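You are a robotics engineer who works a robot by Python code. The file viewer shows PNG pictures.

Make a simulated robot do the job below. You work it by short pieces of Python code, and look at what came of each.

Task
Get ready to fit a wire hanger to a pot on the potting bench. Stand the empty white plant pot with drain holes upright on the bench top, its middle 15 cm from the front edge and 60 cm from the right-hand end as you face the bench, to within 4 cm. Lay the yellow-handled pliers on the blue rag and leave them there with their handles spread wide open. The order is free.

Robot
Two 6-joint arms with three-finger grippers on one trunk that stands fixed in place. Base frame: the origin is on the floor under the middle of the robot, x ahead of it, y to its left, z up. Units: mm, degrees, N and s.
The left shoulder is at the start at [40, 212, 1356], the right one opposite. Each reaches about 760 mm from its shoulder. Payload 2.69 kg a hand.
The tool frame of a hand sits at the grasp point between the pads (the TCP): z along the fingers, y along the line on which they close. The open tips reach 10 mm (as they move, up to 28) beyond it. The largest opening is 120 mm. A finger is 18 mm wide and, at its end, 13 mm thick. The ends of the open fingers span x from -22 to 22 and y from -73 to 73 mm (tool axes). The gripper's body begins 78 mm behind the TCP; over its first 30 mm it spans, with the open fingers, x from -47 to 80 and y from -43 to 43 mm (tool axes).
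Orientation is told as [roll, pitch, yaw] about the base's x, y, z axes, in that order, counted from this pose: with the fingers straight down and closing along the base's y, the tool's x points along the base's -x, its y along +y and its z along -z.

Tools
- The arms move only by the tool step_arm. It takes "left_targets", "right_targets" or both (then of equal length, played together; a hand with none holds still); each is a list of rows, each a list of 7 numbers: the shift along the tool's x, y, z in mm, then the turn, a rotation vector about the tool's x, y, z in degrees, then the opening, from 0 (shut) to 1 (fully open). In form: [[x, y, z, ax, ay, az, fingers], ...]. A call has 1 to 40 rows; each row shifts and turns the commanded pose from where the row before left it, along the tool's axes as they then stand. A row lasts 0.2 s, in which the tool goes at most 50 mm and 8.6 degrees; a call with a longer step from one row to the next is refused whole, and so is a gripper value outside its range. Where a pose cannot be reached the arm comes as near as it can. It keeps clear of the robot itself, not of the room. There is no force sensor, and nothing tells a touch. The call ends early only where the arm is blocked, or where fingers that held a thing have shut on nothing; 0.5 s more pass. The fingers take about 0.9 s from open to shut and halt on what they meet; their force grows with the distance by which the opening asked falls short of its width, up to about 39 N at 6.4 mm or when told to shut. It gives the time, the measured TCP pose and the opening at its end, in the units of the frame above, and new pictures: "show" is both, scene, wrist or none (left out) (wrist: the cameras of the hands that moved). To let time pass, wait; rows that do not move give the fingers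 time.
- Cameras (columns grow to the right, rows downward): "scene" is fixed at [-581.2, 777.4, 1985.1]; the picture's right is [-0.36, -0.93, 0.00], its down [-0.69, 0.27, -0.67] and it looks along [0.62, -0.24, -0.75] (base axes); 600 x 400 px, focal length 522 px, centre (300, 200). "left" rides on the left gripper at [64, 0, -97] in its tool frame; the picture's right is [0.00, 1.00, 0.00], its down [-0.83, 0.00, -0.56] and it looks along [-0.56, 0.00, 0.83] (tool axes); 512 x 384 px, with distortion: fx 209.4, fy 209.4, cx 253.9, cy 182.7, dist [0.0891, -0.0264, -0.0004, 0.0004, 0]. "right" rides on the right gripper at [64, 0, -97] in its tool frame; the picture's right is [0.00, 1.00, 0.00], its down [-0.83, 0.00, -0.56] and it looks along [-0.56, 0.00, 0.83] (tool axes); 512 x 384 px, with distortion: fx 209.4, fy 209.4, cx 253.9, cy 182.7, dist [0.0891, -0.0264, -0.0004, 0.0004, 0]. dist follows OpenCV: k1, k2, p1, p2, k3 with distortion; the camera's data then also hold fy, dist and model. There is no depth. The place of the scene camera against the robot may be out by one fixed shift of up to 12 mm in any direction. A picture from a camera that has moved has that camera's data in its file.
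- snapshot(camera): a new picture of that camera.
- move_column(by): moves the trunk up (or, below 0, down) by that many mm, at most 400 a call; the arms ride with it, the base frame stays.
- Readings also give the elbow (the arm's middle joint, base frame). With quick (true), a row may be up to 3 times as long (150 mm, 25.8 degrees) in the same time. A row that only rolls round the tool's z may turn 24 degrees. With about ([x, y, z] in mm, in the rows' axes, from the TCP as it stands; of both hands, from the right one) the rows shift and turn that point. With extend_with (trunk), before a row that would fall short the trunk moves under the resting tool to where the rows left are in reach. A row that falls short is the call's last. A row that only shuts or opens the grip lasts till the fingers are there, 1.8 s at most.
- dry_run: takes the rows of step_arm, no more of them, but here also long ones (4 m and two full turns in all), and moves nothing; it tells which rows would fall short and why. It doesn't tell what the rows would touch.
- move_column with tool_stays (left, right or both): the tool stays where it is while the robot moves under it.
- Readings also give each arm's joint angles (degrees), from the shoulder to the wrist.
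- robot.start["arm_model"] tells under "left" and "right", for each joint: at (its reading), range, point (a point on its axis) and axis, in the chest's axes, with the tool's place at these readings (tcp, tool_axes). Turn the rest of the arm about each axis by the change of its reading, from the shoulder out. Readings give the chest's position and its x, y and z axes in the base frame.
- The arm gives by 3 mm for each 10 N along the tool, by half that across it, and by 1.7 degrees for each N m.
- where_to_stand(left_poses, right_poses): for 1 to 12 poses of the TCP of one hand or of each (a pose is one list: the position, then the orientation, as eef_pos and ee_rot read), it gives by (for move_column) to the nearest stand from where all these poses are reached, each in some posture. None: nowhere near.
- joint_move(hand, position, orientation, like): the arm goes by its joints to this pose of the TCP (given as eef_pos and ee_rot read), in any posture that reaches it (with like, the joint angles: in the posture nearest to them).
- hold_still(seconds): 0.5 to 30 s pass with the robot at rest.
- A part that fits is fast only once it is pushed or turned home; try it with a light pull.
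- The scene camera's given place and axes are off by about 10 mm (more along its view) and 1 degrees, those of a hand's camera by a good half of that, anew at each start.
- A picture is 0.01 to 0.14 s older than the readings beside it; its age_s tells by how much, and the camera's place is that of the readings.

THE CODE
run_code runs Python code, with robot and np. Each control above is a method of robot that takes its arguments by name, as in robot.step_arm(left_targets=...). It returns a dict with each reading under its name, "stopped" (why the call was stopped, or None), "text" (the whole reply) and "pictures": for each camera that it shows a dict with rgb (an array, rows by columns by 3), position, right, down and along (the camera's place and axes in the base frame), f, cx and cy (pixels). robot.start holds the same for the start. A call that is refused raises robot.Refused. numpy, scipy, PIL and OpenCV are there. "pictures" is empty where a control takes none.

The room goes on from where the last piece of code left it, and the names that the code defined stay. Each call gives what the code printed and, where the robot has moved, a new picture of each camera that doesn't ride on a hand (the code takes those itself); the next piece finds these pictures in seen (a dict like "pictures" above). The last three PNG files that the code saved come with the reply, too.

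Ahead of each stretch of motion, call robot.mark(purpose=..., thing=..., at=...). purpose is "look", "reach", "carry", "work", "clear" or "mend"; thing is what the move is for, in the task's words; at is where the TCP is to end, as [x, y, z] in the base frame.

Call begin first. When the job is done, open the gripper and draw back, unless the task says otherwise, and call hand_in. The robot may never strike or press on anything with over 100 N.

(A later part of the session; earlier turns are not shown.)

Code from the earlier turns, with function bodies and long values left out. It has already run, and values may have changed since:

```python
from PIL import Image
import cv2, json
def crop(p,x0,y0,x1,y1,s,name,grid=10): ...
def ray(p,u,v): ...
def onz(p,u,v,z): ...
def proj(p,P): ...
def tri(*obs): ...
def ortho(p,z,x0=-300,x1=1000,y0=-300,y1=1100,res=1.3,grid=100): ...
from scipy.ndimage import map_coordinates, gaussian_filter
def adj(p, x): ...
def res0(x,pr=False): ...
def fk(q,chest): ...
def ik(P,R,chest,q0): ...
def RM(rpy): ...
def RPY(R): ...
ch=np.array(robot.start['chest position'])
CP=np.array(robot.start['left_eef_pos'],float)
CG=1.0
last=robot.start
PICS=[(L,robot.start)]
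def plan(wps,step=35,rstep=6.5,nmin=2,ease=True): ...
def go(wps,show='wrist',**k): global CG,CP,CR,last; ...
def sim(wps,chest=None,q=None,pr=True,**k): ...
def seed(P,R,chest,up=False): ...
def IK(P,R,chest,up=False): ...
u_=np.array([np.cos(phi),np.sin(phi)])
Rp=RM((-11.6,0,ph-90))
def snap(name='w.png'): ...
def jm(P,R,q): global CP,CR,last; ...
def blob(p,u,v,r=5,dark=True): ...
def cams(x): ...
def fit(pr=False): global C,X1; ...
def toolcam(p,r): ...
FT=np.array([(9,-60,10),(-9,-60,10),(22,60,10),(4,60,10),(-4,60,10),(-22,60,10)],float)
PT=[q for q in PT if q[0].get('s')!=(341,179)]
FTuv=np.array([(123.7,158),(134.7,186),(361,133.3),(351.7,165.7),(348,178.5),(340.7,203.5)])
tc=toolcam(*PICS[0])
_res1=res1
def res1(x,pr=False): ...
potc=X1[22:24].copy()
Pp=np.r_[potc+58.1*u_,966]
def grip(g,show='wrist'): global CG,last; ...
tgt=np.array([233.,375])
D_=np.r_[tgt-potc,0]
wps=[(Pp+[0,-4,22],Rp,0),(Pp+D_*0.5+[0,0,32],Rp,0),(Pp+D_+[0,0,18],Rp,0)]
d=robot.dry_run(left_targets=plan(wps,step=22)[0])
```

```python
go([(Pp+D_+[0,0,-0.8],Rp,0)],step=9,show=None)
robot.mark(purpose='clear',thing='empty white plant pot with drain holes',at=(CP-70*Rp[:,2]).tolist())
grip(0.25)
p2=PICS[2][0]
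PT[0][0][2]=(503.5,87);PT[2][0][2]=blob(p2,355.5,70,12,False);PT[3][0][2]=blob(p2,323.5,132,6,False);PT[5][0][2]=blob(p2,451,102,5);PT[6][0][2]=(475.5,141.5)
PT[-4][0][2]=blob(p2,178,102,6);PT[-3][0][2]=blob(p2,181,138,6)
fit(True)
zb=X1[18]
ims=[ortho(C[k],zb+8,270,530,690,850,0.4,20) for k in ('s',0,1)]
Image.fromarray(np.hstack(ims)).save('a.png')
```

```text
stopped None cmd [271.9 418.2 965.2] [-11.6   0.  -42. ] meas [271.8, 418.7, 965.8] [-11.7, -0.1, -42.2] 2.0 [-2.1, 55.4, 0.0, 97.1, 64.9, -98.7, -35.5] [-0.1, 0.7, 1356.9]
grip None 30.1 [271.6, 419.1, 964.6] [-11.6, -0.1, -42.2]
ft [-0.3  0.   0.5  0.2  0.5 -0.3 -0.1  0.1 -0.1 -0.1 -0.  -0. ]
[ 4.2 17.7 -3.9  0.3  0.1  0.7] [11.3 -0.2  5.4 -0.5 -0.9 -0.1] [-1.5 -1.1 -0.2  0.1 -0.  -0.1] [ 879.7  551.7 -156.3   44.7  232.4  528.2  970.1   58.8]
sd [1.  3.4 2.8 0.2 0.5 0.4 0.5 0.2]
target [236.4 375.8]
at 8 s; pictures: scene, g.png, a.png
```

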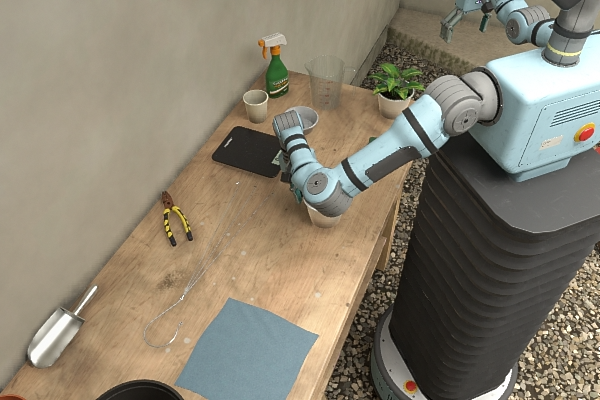

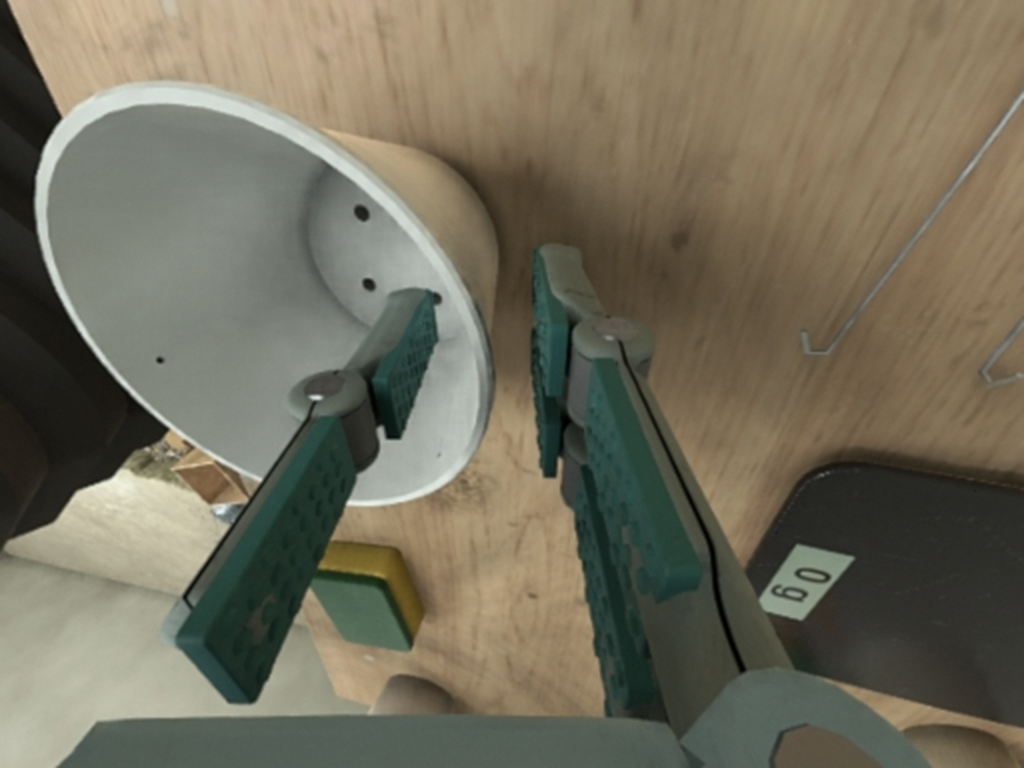

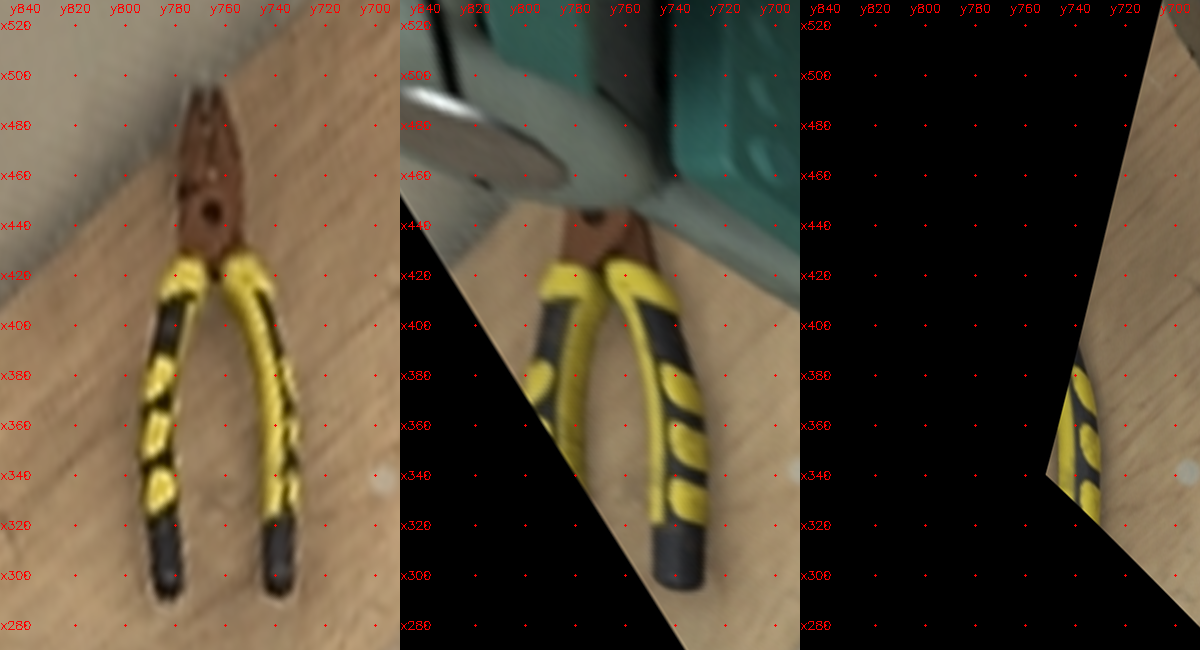

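```python
tcc=adj(tc,X1[6:12])
def ony(u,v,y):
    o,d=ray(tcc,u,v);return o+d*(y-o[1])/d[1]
def onx(u,v,x):
    o,d=ray(tcc,u,v);return o+d*(x-o[0])/d[0]
print('tips 30',onx(266.5,124.5,22),onx(215.5,146,9),'tips 22',onx(259.5,124.5,22),onx(221,145.5,9))
for nme,q,h in [('tip',(163.5,191),8),('pivot',(168,202.7),13),('h1',(190.3,239),8),('h2',(173.6,244.5),8),('rag',(229,297),2),('rag',(319,335),2),('rag',(174,385),2),('back',(140,224),0),('back',(190,165),0)]: print(nme,onz(C['s'],*q,zb+h))
print('back',[onz(C[0],*q,zb)[:2]@[.711,.703] for q in [(500,177),(330,263),(290,281),(360,246)]])
def tipz(op): return np.interp(op,[0,30,45,60,76,90,105,120],[27.5,28,27.3,25.8,23.3,20.2,15.8,10])
def fingerpts(P,R,op):
    z=tipz(op);y=op/2
    return {k:P+R@np.array(v) for k,v in dict(s_pad=(9,-y,z),s_back=(9,-y-13,z),d_pad=(22,y,z),d2_pad=(-4,y,z),d_far=(-22,y+13,z),body=(80,-43,-78)).items()}
zb=879.
for rpy in [(10.5,-45,7),(10,-43,9),(11,-47,5)]:
    Rg=RM(rpy);fp=fingerpts(np.zeros(3),Rg,57);mid=(fp['s_pad']+fp['d_pad'])/2
    Pg=np.array([380-mid[0],763-mid[1],zb+2-min(v[2] for v in fp.values())])
    print(rpy,Pg,fingerpts(Pg,Rg,57))
    for dz in (0,45): print(*IK(Pg+[0,0,dz],Rg,ch+[0,1,-200]))
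```

```text
tips 30 [22.  15.1 24.6] [  9.  -14.8  25.5] tips 22 [22.  11.2 24.7] [  9.  -11.6  26.2]
tip [494.8 767.7 887.7]
pivot [440.7 765.5 892.7]
h1 [296.1 738.7 887.7]
h2 [294.8 783.5 887.7]
rag [ 92.  694.5 881.7]
rag [-82.1 532.5 881.7]
rag [-72.8 866.5 881.7]
back [405.  852.9 879.7]
back [579.1 670.9 879.7]
back [np.float64(894.9534935992374), np.float64(909.135040615868), np.float64(901.4634970178516), np.float64(901.1152600231624)]
(10.5, -45, 7) [373.4 757.4 911. ] {'s_pad': array([391.6, 736.2, 882.8]), 's_back': array([394.8, 723.7, 881.2]), 'd_pad': array([368.4, 789.8, 881. ]), 'd2_pad': array([386.6, 792. , 899.4]), 'd_far': array([396. , 806.1, 913.8]), 'body': array([275.9, 688.5, 903.2])}
[ 29.2  70.6   0.   28.8  85.9 -52.6 -55.3] 0.0 529 [ 111.   488.6 1084.4] [ 226.2  698.8 1064.2]
[ 26.9  75.5   0.   36.   85.9 -55.9 -47.5] 0.0 523 [  97.3  495.9 1102.7] [ 226.2  698.8 1109.2]
(10, -43, 9) [374.6 757.6 911.2] {'s_pad': array([392.4, 736.6, 882.7]), 's_back': array([395.9, 724.1, 881. ]), 'd_pad': array([367.6, 789.4, 881. ]), 'd2_pad': array([386.4, 792.4, 898.8]), 'd_far': array([395.8, 806.9, 912.7]), 'body': array([278.8, 685.8, 907.4])}
[ 32.3  69.9   0.   28.9  79.4 -54.1 -51.2] 0.0 529 [ 116.5  487.5 1085.6] [ 234.3  696.5 1069.9]
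[ 31.8  74.1   0.   35.6  78.2 -58.6 -44.2] 0.0 524 [ 105.1  494.1 1102.3] [ 234.3  696.5 1114.9]
(11, -47, 5) [372.3 757.3 910.9] {'s_pad': array([390.8, 735.9, 883.1]), 's_back': array([393.7, 723.3, 881.4]), 'd_pad': array([369.2, 790.1, 881. ]), 'd2_pad': array([386.8, 791.7, 900. ]), 'd_far': array([396.2, 805.3, 914.9]), 'body': array([273.1, 691.3, 899. ])}
[ 27.7  70.9   0.   27.4  91.7 -51.7 -60.4] 0.0 530 [ 108.5  489.1 1083.7] [ 218.3  701.6 1058.3]
[ 23.   76.4   0.   35.6  93.2 -53.8 -51.7] 0.0 524 [  91.8  497.  1103.2] [ 218.3  701.6 1103.3]
at 8 s; pictures: none, as the robot has not moved
```

```python
Rg=RM((10.5,-44.5,7.5));Pg=np.array([373.5,757,909.5])
ch=np.array(last['chest position'])
Pup=CP-62*Rp[:,2];A=Pg+[0,0,220]
q_a=IK(Pup,Rp,ch)[0];q_b=IK(A,Rg,ch)[0]
def jpath(qa,qb,Pa,Ra,Pb,Rb,ga,gb,n,chest):
    out=[]
    for s in np.arange(1,n)/n:
        p,r,_=fk(qa*(1-s)+qb*s,chest);U,_,Vt=np.linalg.svd(r);out.append((p,U@Vt,ga+(gb-ga)*s))
    return out+[(Pb,Rb,gb)]
wps=[(Pup,Rp,0.25)]+jpath(q_a,q_b,Pup,Rp,A,Rg,0.25,0.68,5,ch)
rows=sim(wps,step=30)
print(robot.dry_run(left_targets=rows)['text'])
```

```text
1 [272.4 418.8 983.7] [ -2.1  58.3   0.   99.5  68.1 -99.3 -32.9] 0.0 elb [  61.7  462.1 1202. ] wr [ 301.9  451.7 1199.6]
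2 [ 274.2  420.9 1004.2] [  -1.4   61.6    0.   101.2   71.7 -100.   -31. ] 0.0 elb [  63.9  470.5 1216.9] wr [ 303.8  453.8 1220.1]
3 [ 277.7  424.8 1021.2] [   0.1   63.8    0.   101.4   74.3 -101.2  -30.3] 0.0 elb [  67.7  475.7 1227.6] wr [ 307.3  457.7 1237.1]
4 [ 284.5  431.4 1028. ] [  0.   66.    0.  100.3  76.5 -98.6 -29.9] 0.0 elb [  67.4  480.5 1237.9] wr [ 307.4  466.4 1244.3]
5 [ 303.4  447.2 1030.7] [  1.6  66.8   0.   95.5  77.4 -94.9 -31.3] 0.0 elb [  70.7  482.1 1242.3] wr [ 311.1  486.3 1247.5]
6 [ 326.2  468.1 1033.3] [  5.6  65.7   0.   88.6  76.8 -92.9 -34. ] 0.0 elb [  79.   479.9 1239.8] wr [ 317.4  510.5 1249.4]
7 [ 343.9  489.  1038.4] [  7.5  66.4   0.   83.5  77.5 -89.1 -35.4] 0.0 elb [  82.5  481.2 1244.1] wr [ 317.6  531.4 1253.1]
8 [ 360.2  512.2 1045.3] [  9.6  67.    0.   78.1  78.3 -85.5 -36.9] 0.0 elb [  86.2  482.5 1248.7] wr [ 316.   552.8 1257.4]
9 [ 373.2  537.  1053.1] [ 11.3  67.9   0.   72.9  79.5 -81.4 -38.4] 0.0 elb [  88.4  484.2 1254.1] wr [ 311.5  573.7 1261.5]
10 [ 385.   563.1 1061.8] [ 13.6  68.2   0.   67.7  79.8 -78.1 -39.8] 0.0 elb [  92.2  485.  1258. ] wr [ 307.   592.9 1265.8]
11 [ 393.2  590.  1071.2] [ 15.6  68.9   0.   62.6  80.6 -74.5 -41.3] 0.0 elb [  94.8  486.1 1262.7] wr [ 299.8  611.6 1269.7]
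12 [ 395.4  616.6 1080.6] [ 15.7  70.4   0.   58.6  82.8 -70.2 -42.2] 0.0 elb [  92.9  488.8 1269.8] wr [ 288.9  628.2 1273.1]
13 [ 396.5  642.9 1090. ] [ 16.7  71.2   0.   54.4  84.  -66.7 -43.3] 0.0 elb [  93.4  490.3 1274.8] wr [ 278.9  643.3 1276.4]
14 [ 397.   667.9 1098.9] [ 19.1  71.4   0.   49.7  84.2 -64.  -44.8] 0.0 elb [  96.4  490.6 1277.8] wr [ 270.   657.  1278.8]
15 [ 396.3  690.8 1106.9] [ 22.1  71.3   0.   45.2  83.5 -61.7 -46. ] 0.0 elb [ 100.7  490.3 1280.2] wr [ 262.5  668.2 1280.7]
16 [ 392.   711.4 1114. ] [ 23.5  71.7   0.   41.8  83.7 -59.2 -46.8] 0.0 elb [ 101.9  491.  1283.6] wr [ 253.6  677.5 1282.2]
17 [ 385.7  729.5 1120.2] [ 24.1  72.3   0.   39.   84.7 -56.8 -47.5] 0.0 elb [ 101.3  492.  1287. ] wr [ 244.   685.5 1283.2]
18 [ 379.2  744.8 1125.4] [ 24.5  72.8   0.   36.5  85.7 -54.7 -48.3] 0.0 elb [ 100.8  492.8 1289.9] wr [ 235.3  692.1 1283.8]
19 [ 373.5  757.  1129.5] [ 25.3  73.2   0.   34.2  86.4 -53.1 -49.2] 0.0 elb [ 101.   493.3 1292.1] wr [ 228.1  697.3 1284. ]
every row is in reach
at 8 s; pictures: scene
```

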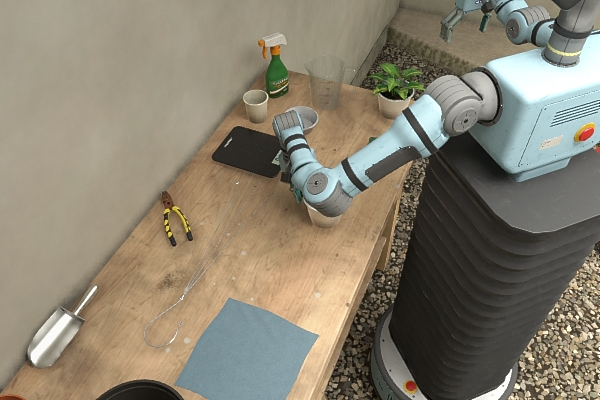

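```python
go([(Pup,Rp,0.25)],step=28)
robot.mark(purpose='reach',thing='yellow-handled pliers',at=Pg.tolist())
go(wps[1:],step=32)
pr=robot.snapshot(camera='right')['pictures']['right']
print('leaf tips',[onz(C['r'],*q,h) for q in [(346,150),(380,113),(403,52)] for h in (970,1040)])
Image.fromarray(PICS[-2][0]['rgb']).resize((1024,768),Image.LANCZOS).save('a.png')
```

```text
stopped None cmd [ 280.2  427.4 1025.9] [-11.6   0.  -42. ] meas [280.8, 426.2, 1025.4] [-11.6, -0.1, -42.2] 30.1 [1.1, 64.2, 0.0, 101.0, 74.8, -101.8, -30.8] [-0.2, 0.7, 1356.9]
stopped None cmd [ 373.5  757.  1129.5] [ 10.5 -44.5   7.5] meas [374.0, 757.0, 1128.9] [10.3, -44.5, 7.6] 80.3 [26.2, 73.0, 0.0, 33.7, 85.9, -53.5, -49.5] [-0.1, 0.8, 1356.9]
leaf tips [array([611.3, -91.2, 970. ]), array([ 578.9, -124.2, 1040. ]), array([563.7, -64.1, 970. ]), array([ 544. , -104.4, 1040. ]), array([503.7, -63.1, 970. ]), array([ 500. , -103.6, 1040. ])]
at 13 s; pictures: scene, w.png, a.png
```

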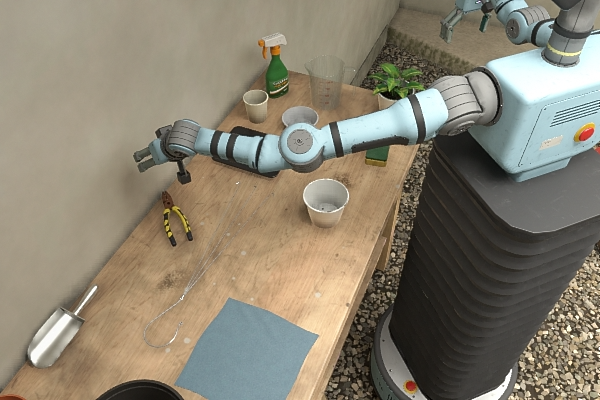

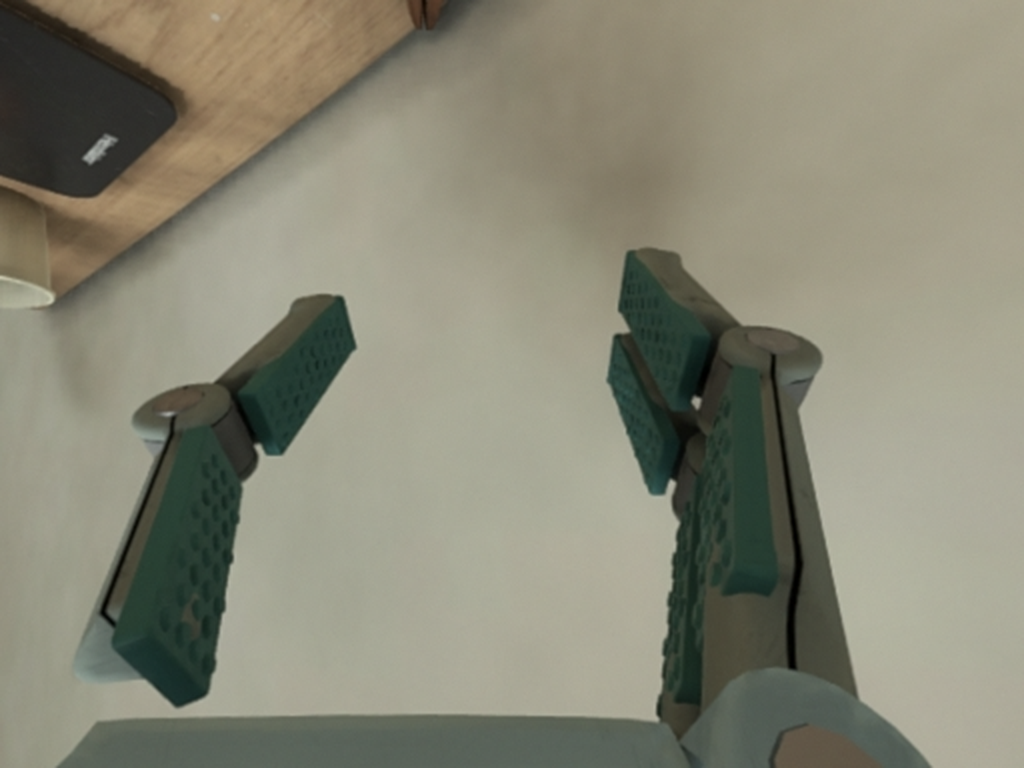

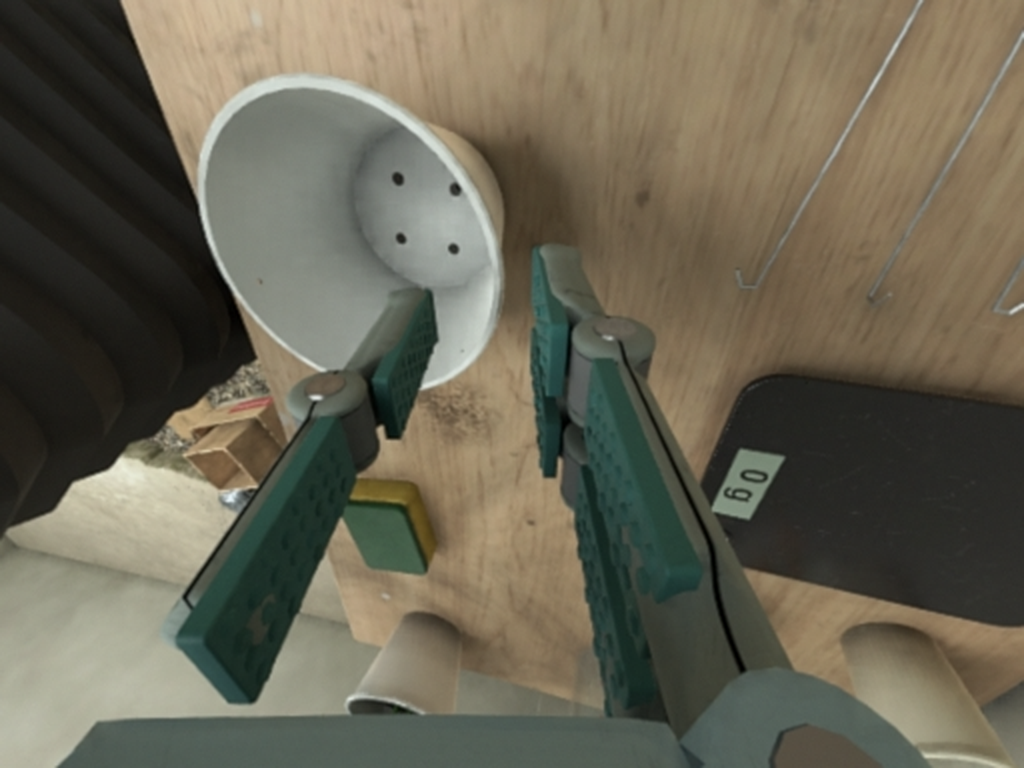

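```python
C=cams(X1)
for a in [(421.5,73),(424,89),(380,64),(368,75.5),(373,93.5),(404,98)]:
    for b in [(346,150),(380,113),(403,52)]:
        X,e=tri((C['s'],*a),(C['r'],*b))
        if e[0]<8: print(a,b,X,e)
print('right knuckle',tri((tcc,410.5,177),(dict(tcc,position=np.array([22.,0,-15]),along=np.array([0,1.,0]),right=np.array([1.,0,0]),down=np.array([0,0,-1.])),253.9,182.7)))
print('tips 80',onx(313.5,125.5,22),onx(171.5,148,9),ony(313.5,125.5,40.1),ony(171.5,148,-40.1))
k=len(PICS)-1;print('plier tip',onz(C[k],212,14.5,zb+10),'back',[onz(C[k],*q,zb)[:2]@[.711,.703] for q in [(190,27),(100,98),(30,149)]])
hs=[onz(C[k-1],*blob(C[k-1],*q,5),zb+12) for q in [(199,89),(227,124)]];c=np.mean(hs,0)[:2]
a=np.radians(X1[21]);n=np.array([np.cos(a),np.sin(a)]);t=np.array([-n[1],n[0]])
print('pot',c,(c-X1[19:21])@n,(c-X1[19:21])@t,'direct front',[(c-onz(C[k-1],*q,zb)[:2])@n for q in [(62,0),(95,88),(128,175)]],'corner',onz(C[k-1],177,319,zb))
crop(seen['scene'],120,105,240,255,6,'a.png')
```

```text
(421.5, 73) (346, 150) [ 590.8 -109.9 1001. ] [6.3, 6.3]
(421.5, 73) (380, 113) [ 552.6  -90.9 1021.3] [3.7, 3.7]
(424, 89) (403, 52) [504.9 -76.3 997.3] [3.5, 3.5]
(404, 98) (380, 113) [570.2 -46.  932.7] [4.5, 4.5]
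right knuckle (array([ 18.8,  68. , -17.1]), [3.8, 3.8])
tips 80 [22.  40.  21.9] [  9.  -39.6  22.6] [21.9 40.1 22.3] [  8.5 -40.1  23.8]
plier tip [492.7 770.6 889. ] back [np.float64(894.3014930019497), np.float64(897.6017963870356), np.float64(900.0123363883623)]
pot [237.9 376.7] 151.72125603018904 599.6011907397647 direct front [np.float64(150.53846206377358), np.float64(151.2553689730159), np.float64(151.67675688580235)] corner [ 554.4 -160.8  879. ]
at 13 s; pictures: a.png
```

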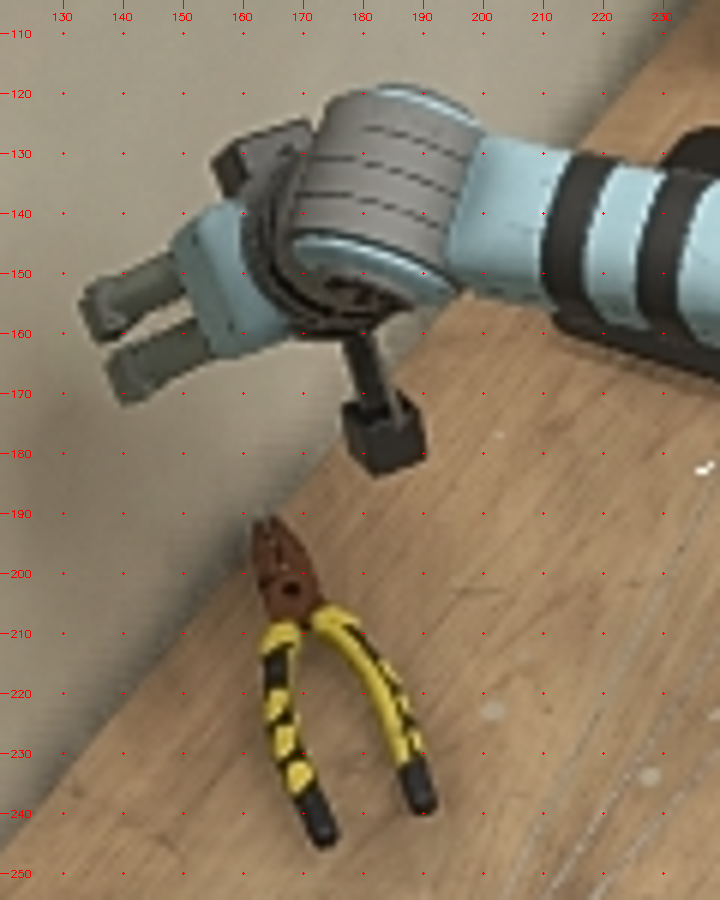

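```python
def intool(u,v,y,P,R):
    o,d=ray(C['s'],u,v);o=R.T@(o-P);d=R.T@d;return o+d*(y-o[1])/d[1]
for q in [(183,184),(190.5,181),(177.5,181),(189.5,172)]:
    for y in (-4,22):
        v=intool(*q,y,A,Rg);print(q,v,'z at grasp',(Pg+Rg@v)[2].round(1))
print(proj(C['s'],C[k]['position']),proj(C['s'],A+Rg@np.array([22,66,-15])))
r=robot.move_column(by=-175);last=r;print(r['text']);CP=CP+[0,0,-175]
p=snap()
```

```text
(183, 184) [ 85.4  -4.  -76.2] z at grasp 902.6
(183, 184) [  85.7   22.  -154.5] z at grasp 960.6
(190.5, 181) [  85.3   -4.  -130.9] z at grasp 941.0
(190.5, 181) [  85.7   22.  -205.5] z at grasp 996.4
(177.5, 181) [ 74.3  -4.  -47.6] z at grasp 890.3
(177.5, 181) [  75.4   22.  -127.8] z at grasp 949.1
(189.5, 172) [  66.7   -4.  -146.6] z at grasp 965.1
(189.5, 172) [  68.3   22.  -220. ] z at grasp 1018.8
[176.  175.8] [136.9 171.9]
t: 15.7
left_eef_pos: [372.3, 756.2, 954.5]
left_ee_rot: [10.4, -44.6, 7.7]
left_opening: 80.3
left_joint angles: [25.0, 73.4, 0.0, 34.5, 86.7, -53.1, -48.9]
left_elbow: [98.5, 492.7, 1118.3]
right_eef_pos: [551.9, -210.9, 961.4]
right_ee_rot: [0.0, 0.1, -0.1]
right_opening: 120.0
right_joint angles: [69.8, 0.0, 0.0, 45.4, 0.0, -115.3, 0.1]
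right_elbow: [327.6, -213.1, 1109.4]
trunk travel left (down, up): [-307.0, 190.0]
chest position: [-0.6, 0.0, 1179.9]
chest axes: [[1.0, 0.0, 0.0001], [0.0, 1.0, -0.0002], [-0.0001, 0.0002, 1.0]]
at 16 s; pictures: scene, w.png
```

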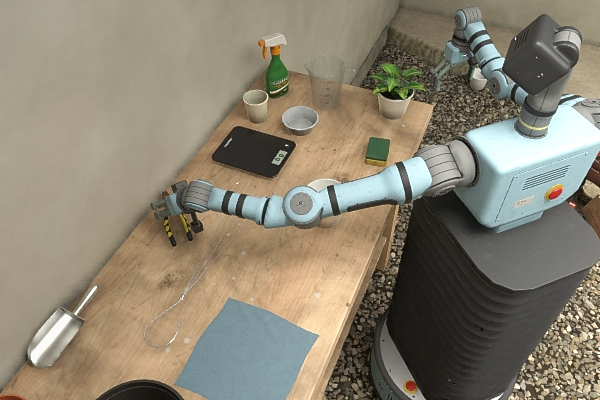

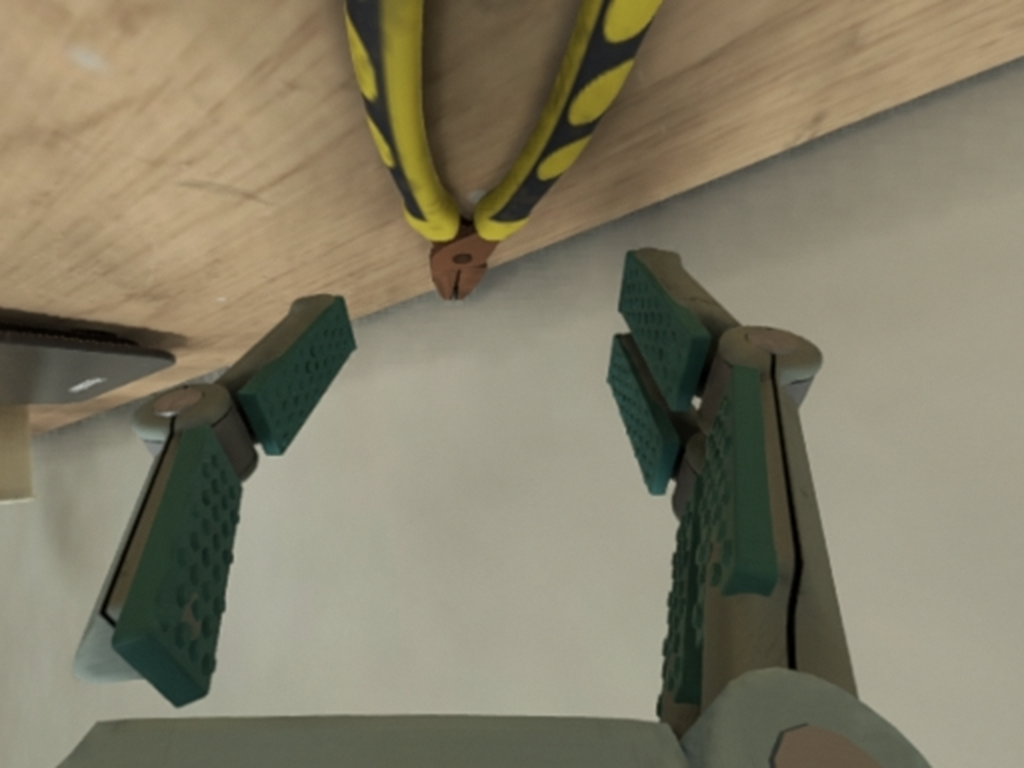

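```python
C=cams(X1);k=len(PICS)-1
print('spot',tri((C[k],43.5,29),(C[0],448.27,128.53),(C[1],424.49,59.97)),onz(C[k],43.5,29,879),'spot2',tri((C[k],43.5,29),(C[0],426.3,144.3),(C[1],411,99.5),(C[2],475.5,141.5)))
print('spot3',tri((C[k],110.5,149.3),(C[k-1],107.3,8.3)))
print('tip',tri((C[k],226,149),(C[k-1],212,14.5)))
print('pivot',tri((C[k],231.3,129),(C[0],468,183),(C['s'],168,202.7)))
crop(p,160,0,340,160,6,'b.png',10)
ims=[ortho(C[j],zb+9,300,510,700,840,0.25,20) for j in (k,0)]
for im in ims:
  for op,col in((80,(0,0,255)),(56,(0,255,255))):
    z=tipz(op)-1
    for x,y in((9,-op/2),(22,op/2)):
        c0=Pg+Rg@np.array([x,y,z]);h=zb+9-c0[2]
        e=[c0+Rg[:,j]*h/Rg[2,j] for j in (0,2)]
        cv2.line(im,*[(int((840-v[1])/.25),int((510-v[0])/.25)) for v in e],col,2)
Image.fromarray(np.hstack(ims)).save('a.png')
```

```text
spot (array([341. , 689. , 897.3]), [6.4, 6.2, 4.8]) [369.7 675.7 879. ] spot2 (array([371.3, 675.5, 878.9]), [1.0, 0.5, 0.2, 0.7])
spot3 (array([511.9, 651.9, 880.2]), [0.4, 0.4])
tip (array([491.4, 769.5, 890.5]), [0.8, 0.8])
pivot (array([441.7, 766.8, 892. ]), [1.4, 1.4, 1.3])
at 16 s; pictures: b.png, a.png
```

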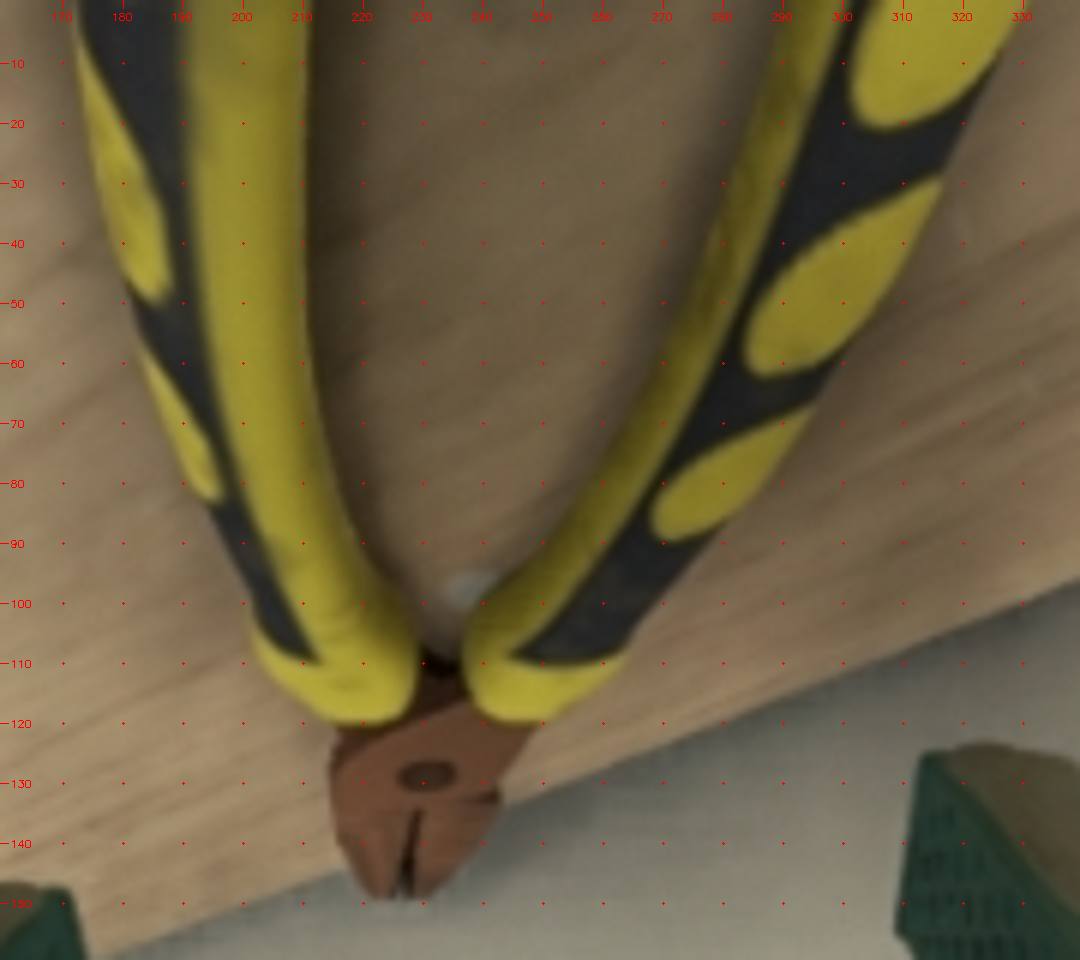

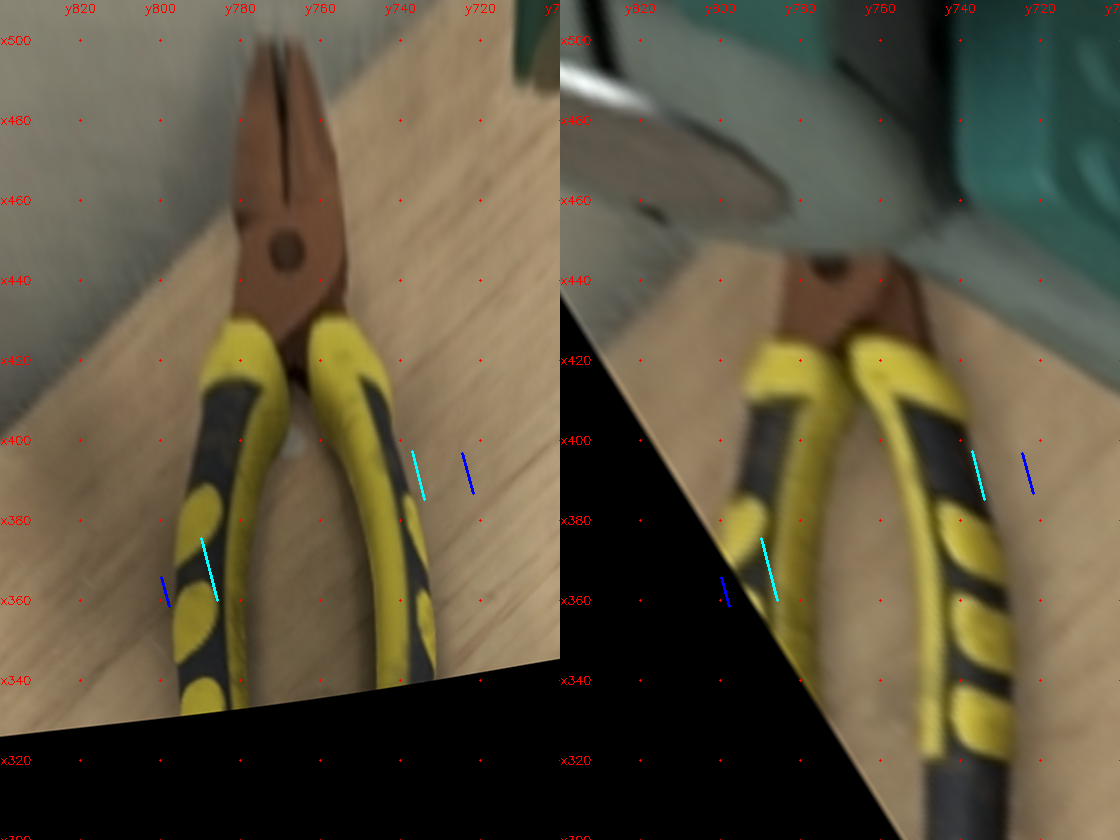

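```python
Pg=np.array([377.,761,910.3])
robot.mark(purpose='reach',thing='yellow-handled pliers',at=Pg.tolist())
w=[(CP+[4,4.3,-4],Rg,CG)]
print(robot.dry_run(left_targets=plan(w,nmin=1)[0])['text'])
go(w,nmin=1,show=None)
dz=round(Pg[2]-last['left_eef_pos'][2],1);print(dz)
r=robot.move_column(by=float(dz));last=r;print(r['text']);CP=CP+[0,0,dz]
p=snap()
```

```text
every row is in reach
stopped None cmd [377.5 761.3 950.5] [ 10.5 -44.5   7.5] meas [377.1, 761.4, 949.5] [10.3, -44.7, 7.8] 80.3 [37.2, 70.1, 0.0, 25.7, 78.9, -55.6, -55.3] [1.8, 0.3, 1181.0]
-39.2
t: 17.5
left_eef_pos: [377.6, 760.4, 912.8]
left_ee_rot: [10.3, -44.6, 7.7]
left_opening: 80.3
left_joint angles: [36.8, 70.3, 0.0, 26.3, 78.9, -55.5, -54.7]
left_elbow: [124.7, 490.9, 1079.6]
right_eef_pos: [553.2, -211.6, 923.2]
right_ee_rot: [0.0, 0.0, -0.1]
right_opening: 120.0
right_joint angles: [70.0, 0.0, 0.0, 45.2, 0.0, -115.2, 0.0]
right_elbow: [324.2, -214.0, 1066.5]
trunk travel left (down, up): [-268.0, 229.0]
chest position: [-0.1, 0.7, 1141.1]
chest axes: [[1.0, 0.0, 0.0], [0.0, 1.0, -0.0001], [0.0, 0.0001, 1.0]]
at 17 s; pictures: scene, w.png
```

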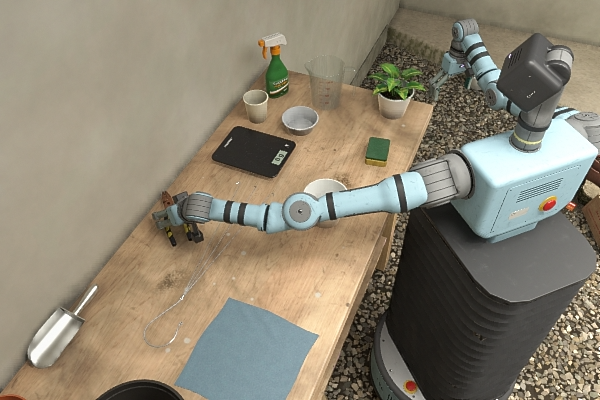

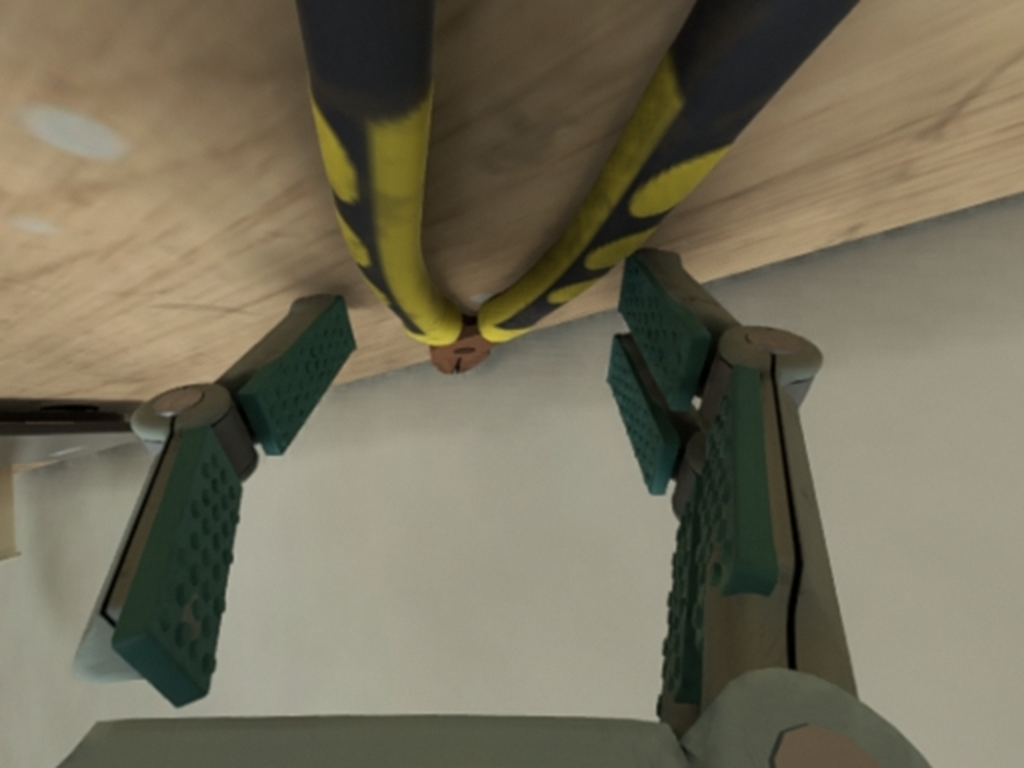

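```python
C=cams(X1);k=len(PICS)-1
print(tri((C[k],36,66),(C[0],448.27,128.53),(C[1],424.49,59.97),(C[2],503.5,87)))
print(tri((C[k],17,112.5),(C[k-1],43.5,29)))
rr=PICS[k][1];print({a:b for a,b in rr.items() if a.startswith('left_ee')})
Pm=np.array(last['left_eef_pos']);Rm=RM(last['left_ee_rot'])
print(toolcam(PICS[k][0],last)['position'])
def tipz(op): return np.interp(op,[0,30,45,60,80,90,105,120],[25,26,26,25.3,23,21,16.5,10])
print(fingerpts(Pm,Rm,80));print(fingerpts(Pm,Rm,60))
crop(p,110,90,370,210,5,'b.png',0)
```

```text
(array([344. , 696.3, 878.7]), [2.2, 1.1, 0.6, 0.8])
(array([370.6, 674.3, 877.6]), [0.8, 0.8])
{}
[ 66.8  -2.6 -95.1]
{'s_pad': array([396.7, 727.4, 885.3]), 's_back': array([400. , 715. , 883.6]), 'd_pad': array([367. , 802.8, 886.3]), 'd2_pad': array([385.4, 805.3, 904.6]), 'd_far': array([394.7, 819.5, 918.9]), 'body': array([280.6, 690.5, 905.8])}
{'s_pad': array([395.7, 737.6, 884.9]), 's_back': array([399. , 725.2, 883.3]), 'd_pad': array([371.1, 793.9, 883.4]), 'd2_pad': array([389.4, 796.4, 901.7]), 'd_far': array([398.8, 810.5, 916. ]), 'body': array([280.6, 690.5, 905.8])}
at 17 s; pictures: b.png
```

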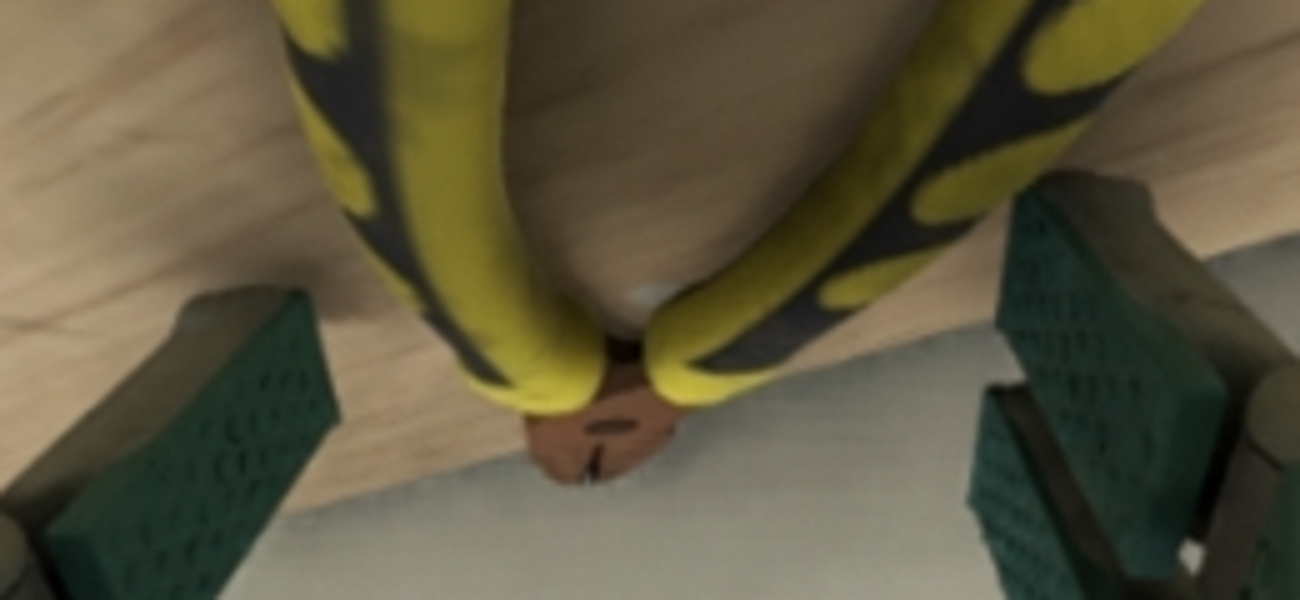

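```python
go([(CP+[0,0,-3.5],Rg,0.6)],nmin=2,show=None)
grip(0)
```

```text
stopped None cmd [377.5 761.3 907.8] [ 10.5 -44.5   7.5] meas [378.1, 760.9, 909.3] [10.3, -44.8, 7.8] 71.7 [38.1, 69.8, 0.0, 24.9, 78.6, -55.4, -56.1] [-0.2, 0.2, 1141.2]
grip None 54.0 [377.1, 759.3, 911.5] [10.9, -44.3, 6.4]
at 20 s; pictures: scene, g.png
```

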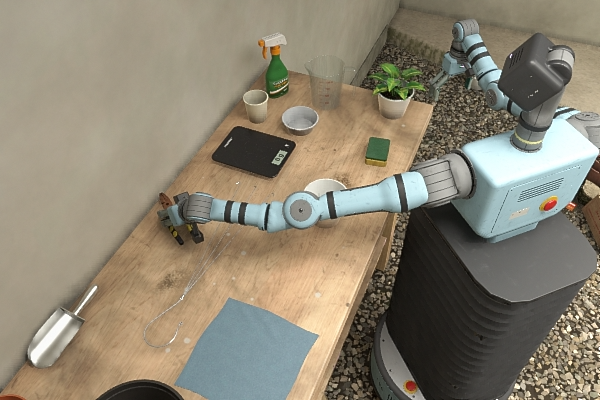

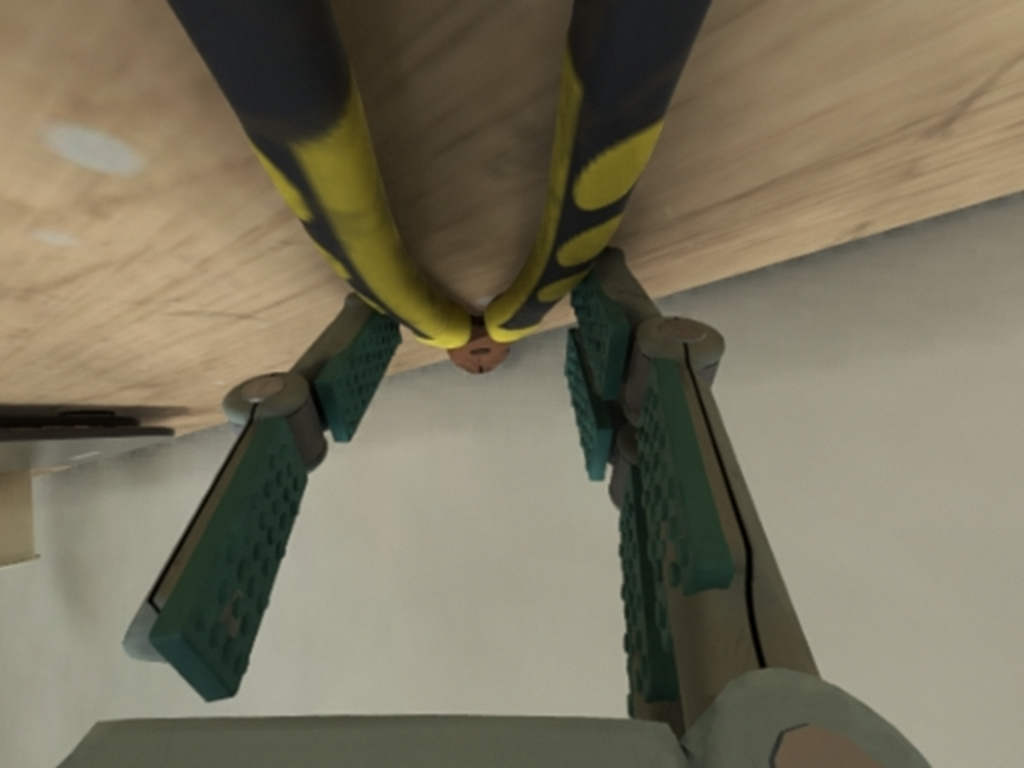

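```python
robot.mark(purpose='carry',thing='yellow-handled pliers',at=[-62,690,912])
w=[(CP+[-3,-14,30],Rg,0)]
d=robot.dry_run(left_targets=plan(w,step=12)[0]);print(d['text'])
if 'short' not in d['text']: go(w,step=12)
```

```text
every row is in reach
stopped None cmd [374.5 747.3 937.8] [ 10.5 -44.5   7.5] meas [375.0, 747.6, 936.9] [10.5, -44.4, 7.7] 50.3 [11.3, 79.9, 0.0, 44.8, 95.2, -49.5, -39.8] [-0.5, -0.0, 1140.7]
at 21 s; pictures: scene, w.png
```

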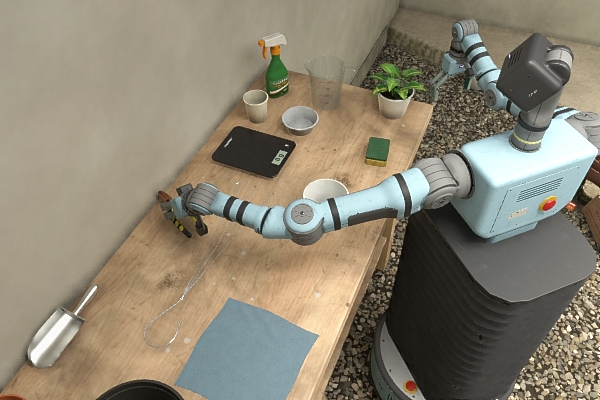

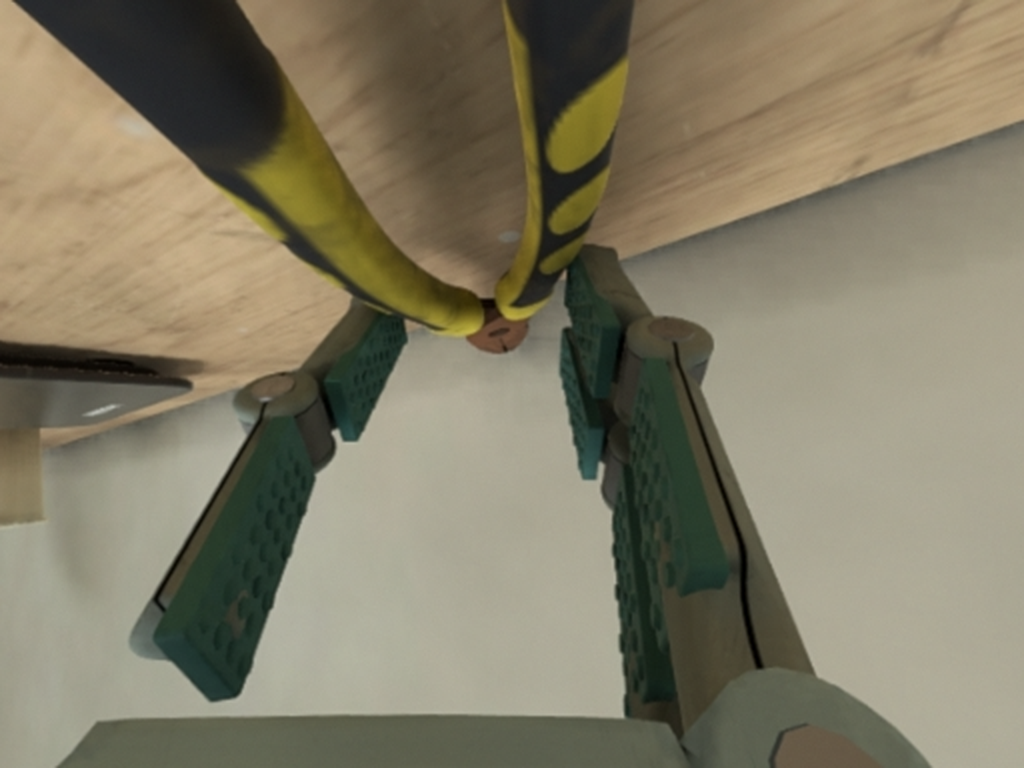

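```python
r=robot.hold_still(seconds=0.6);print(r['left_opening'],r['left_eef_pos'])
pa=PICS[-1][0];p=snap('x.png');C=cams(X1);k=len(PICS)-1
print(np.abs(gaussian_filter(p['rgb'].astype(float).mean(2)-pa['rgb'].mean(2),1.5)).max())
crop(p,130,80,340,210,6,'b.png',10)
s2=robot.snapshot(camera='scene')['pictures']['scene'];crop(s2,140,175,230,255,10,'a.png',5)
```

```text
50.3 [375.1, 747.8, 936.6]
13.503192302475785
at 21 s; pictures: scene, x.png, b.png, a.png
```

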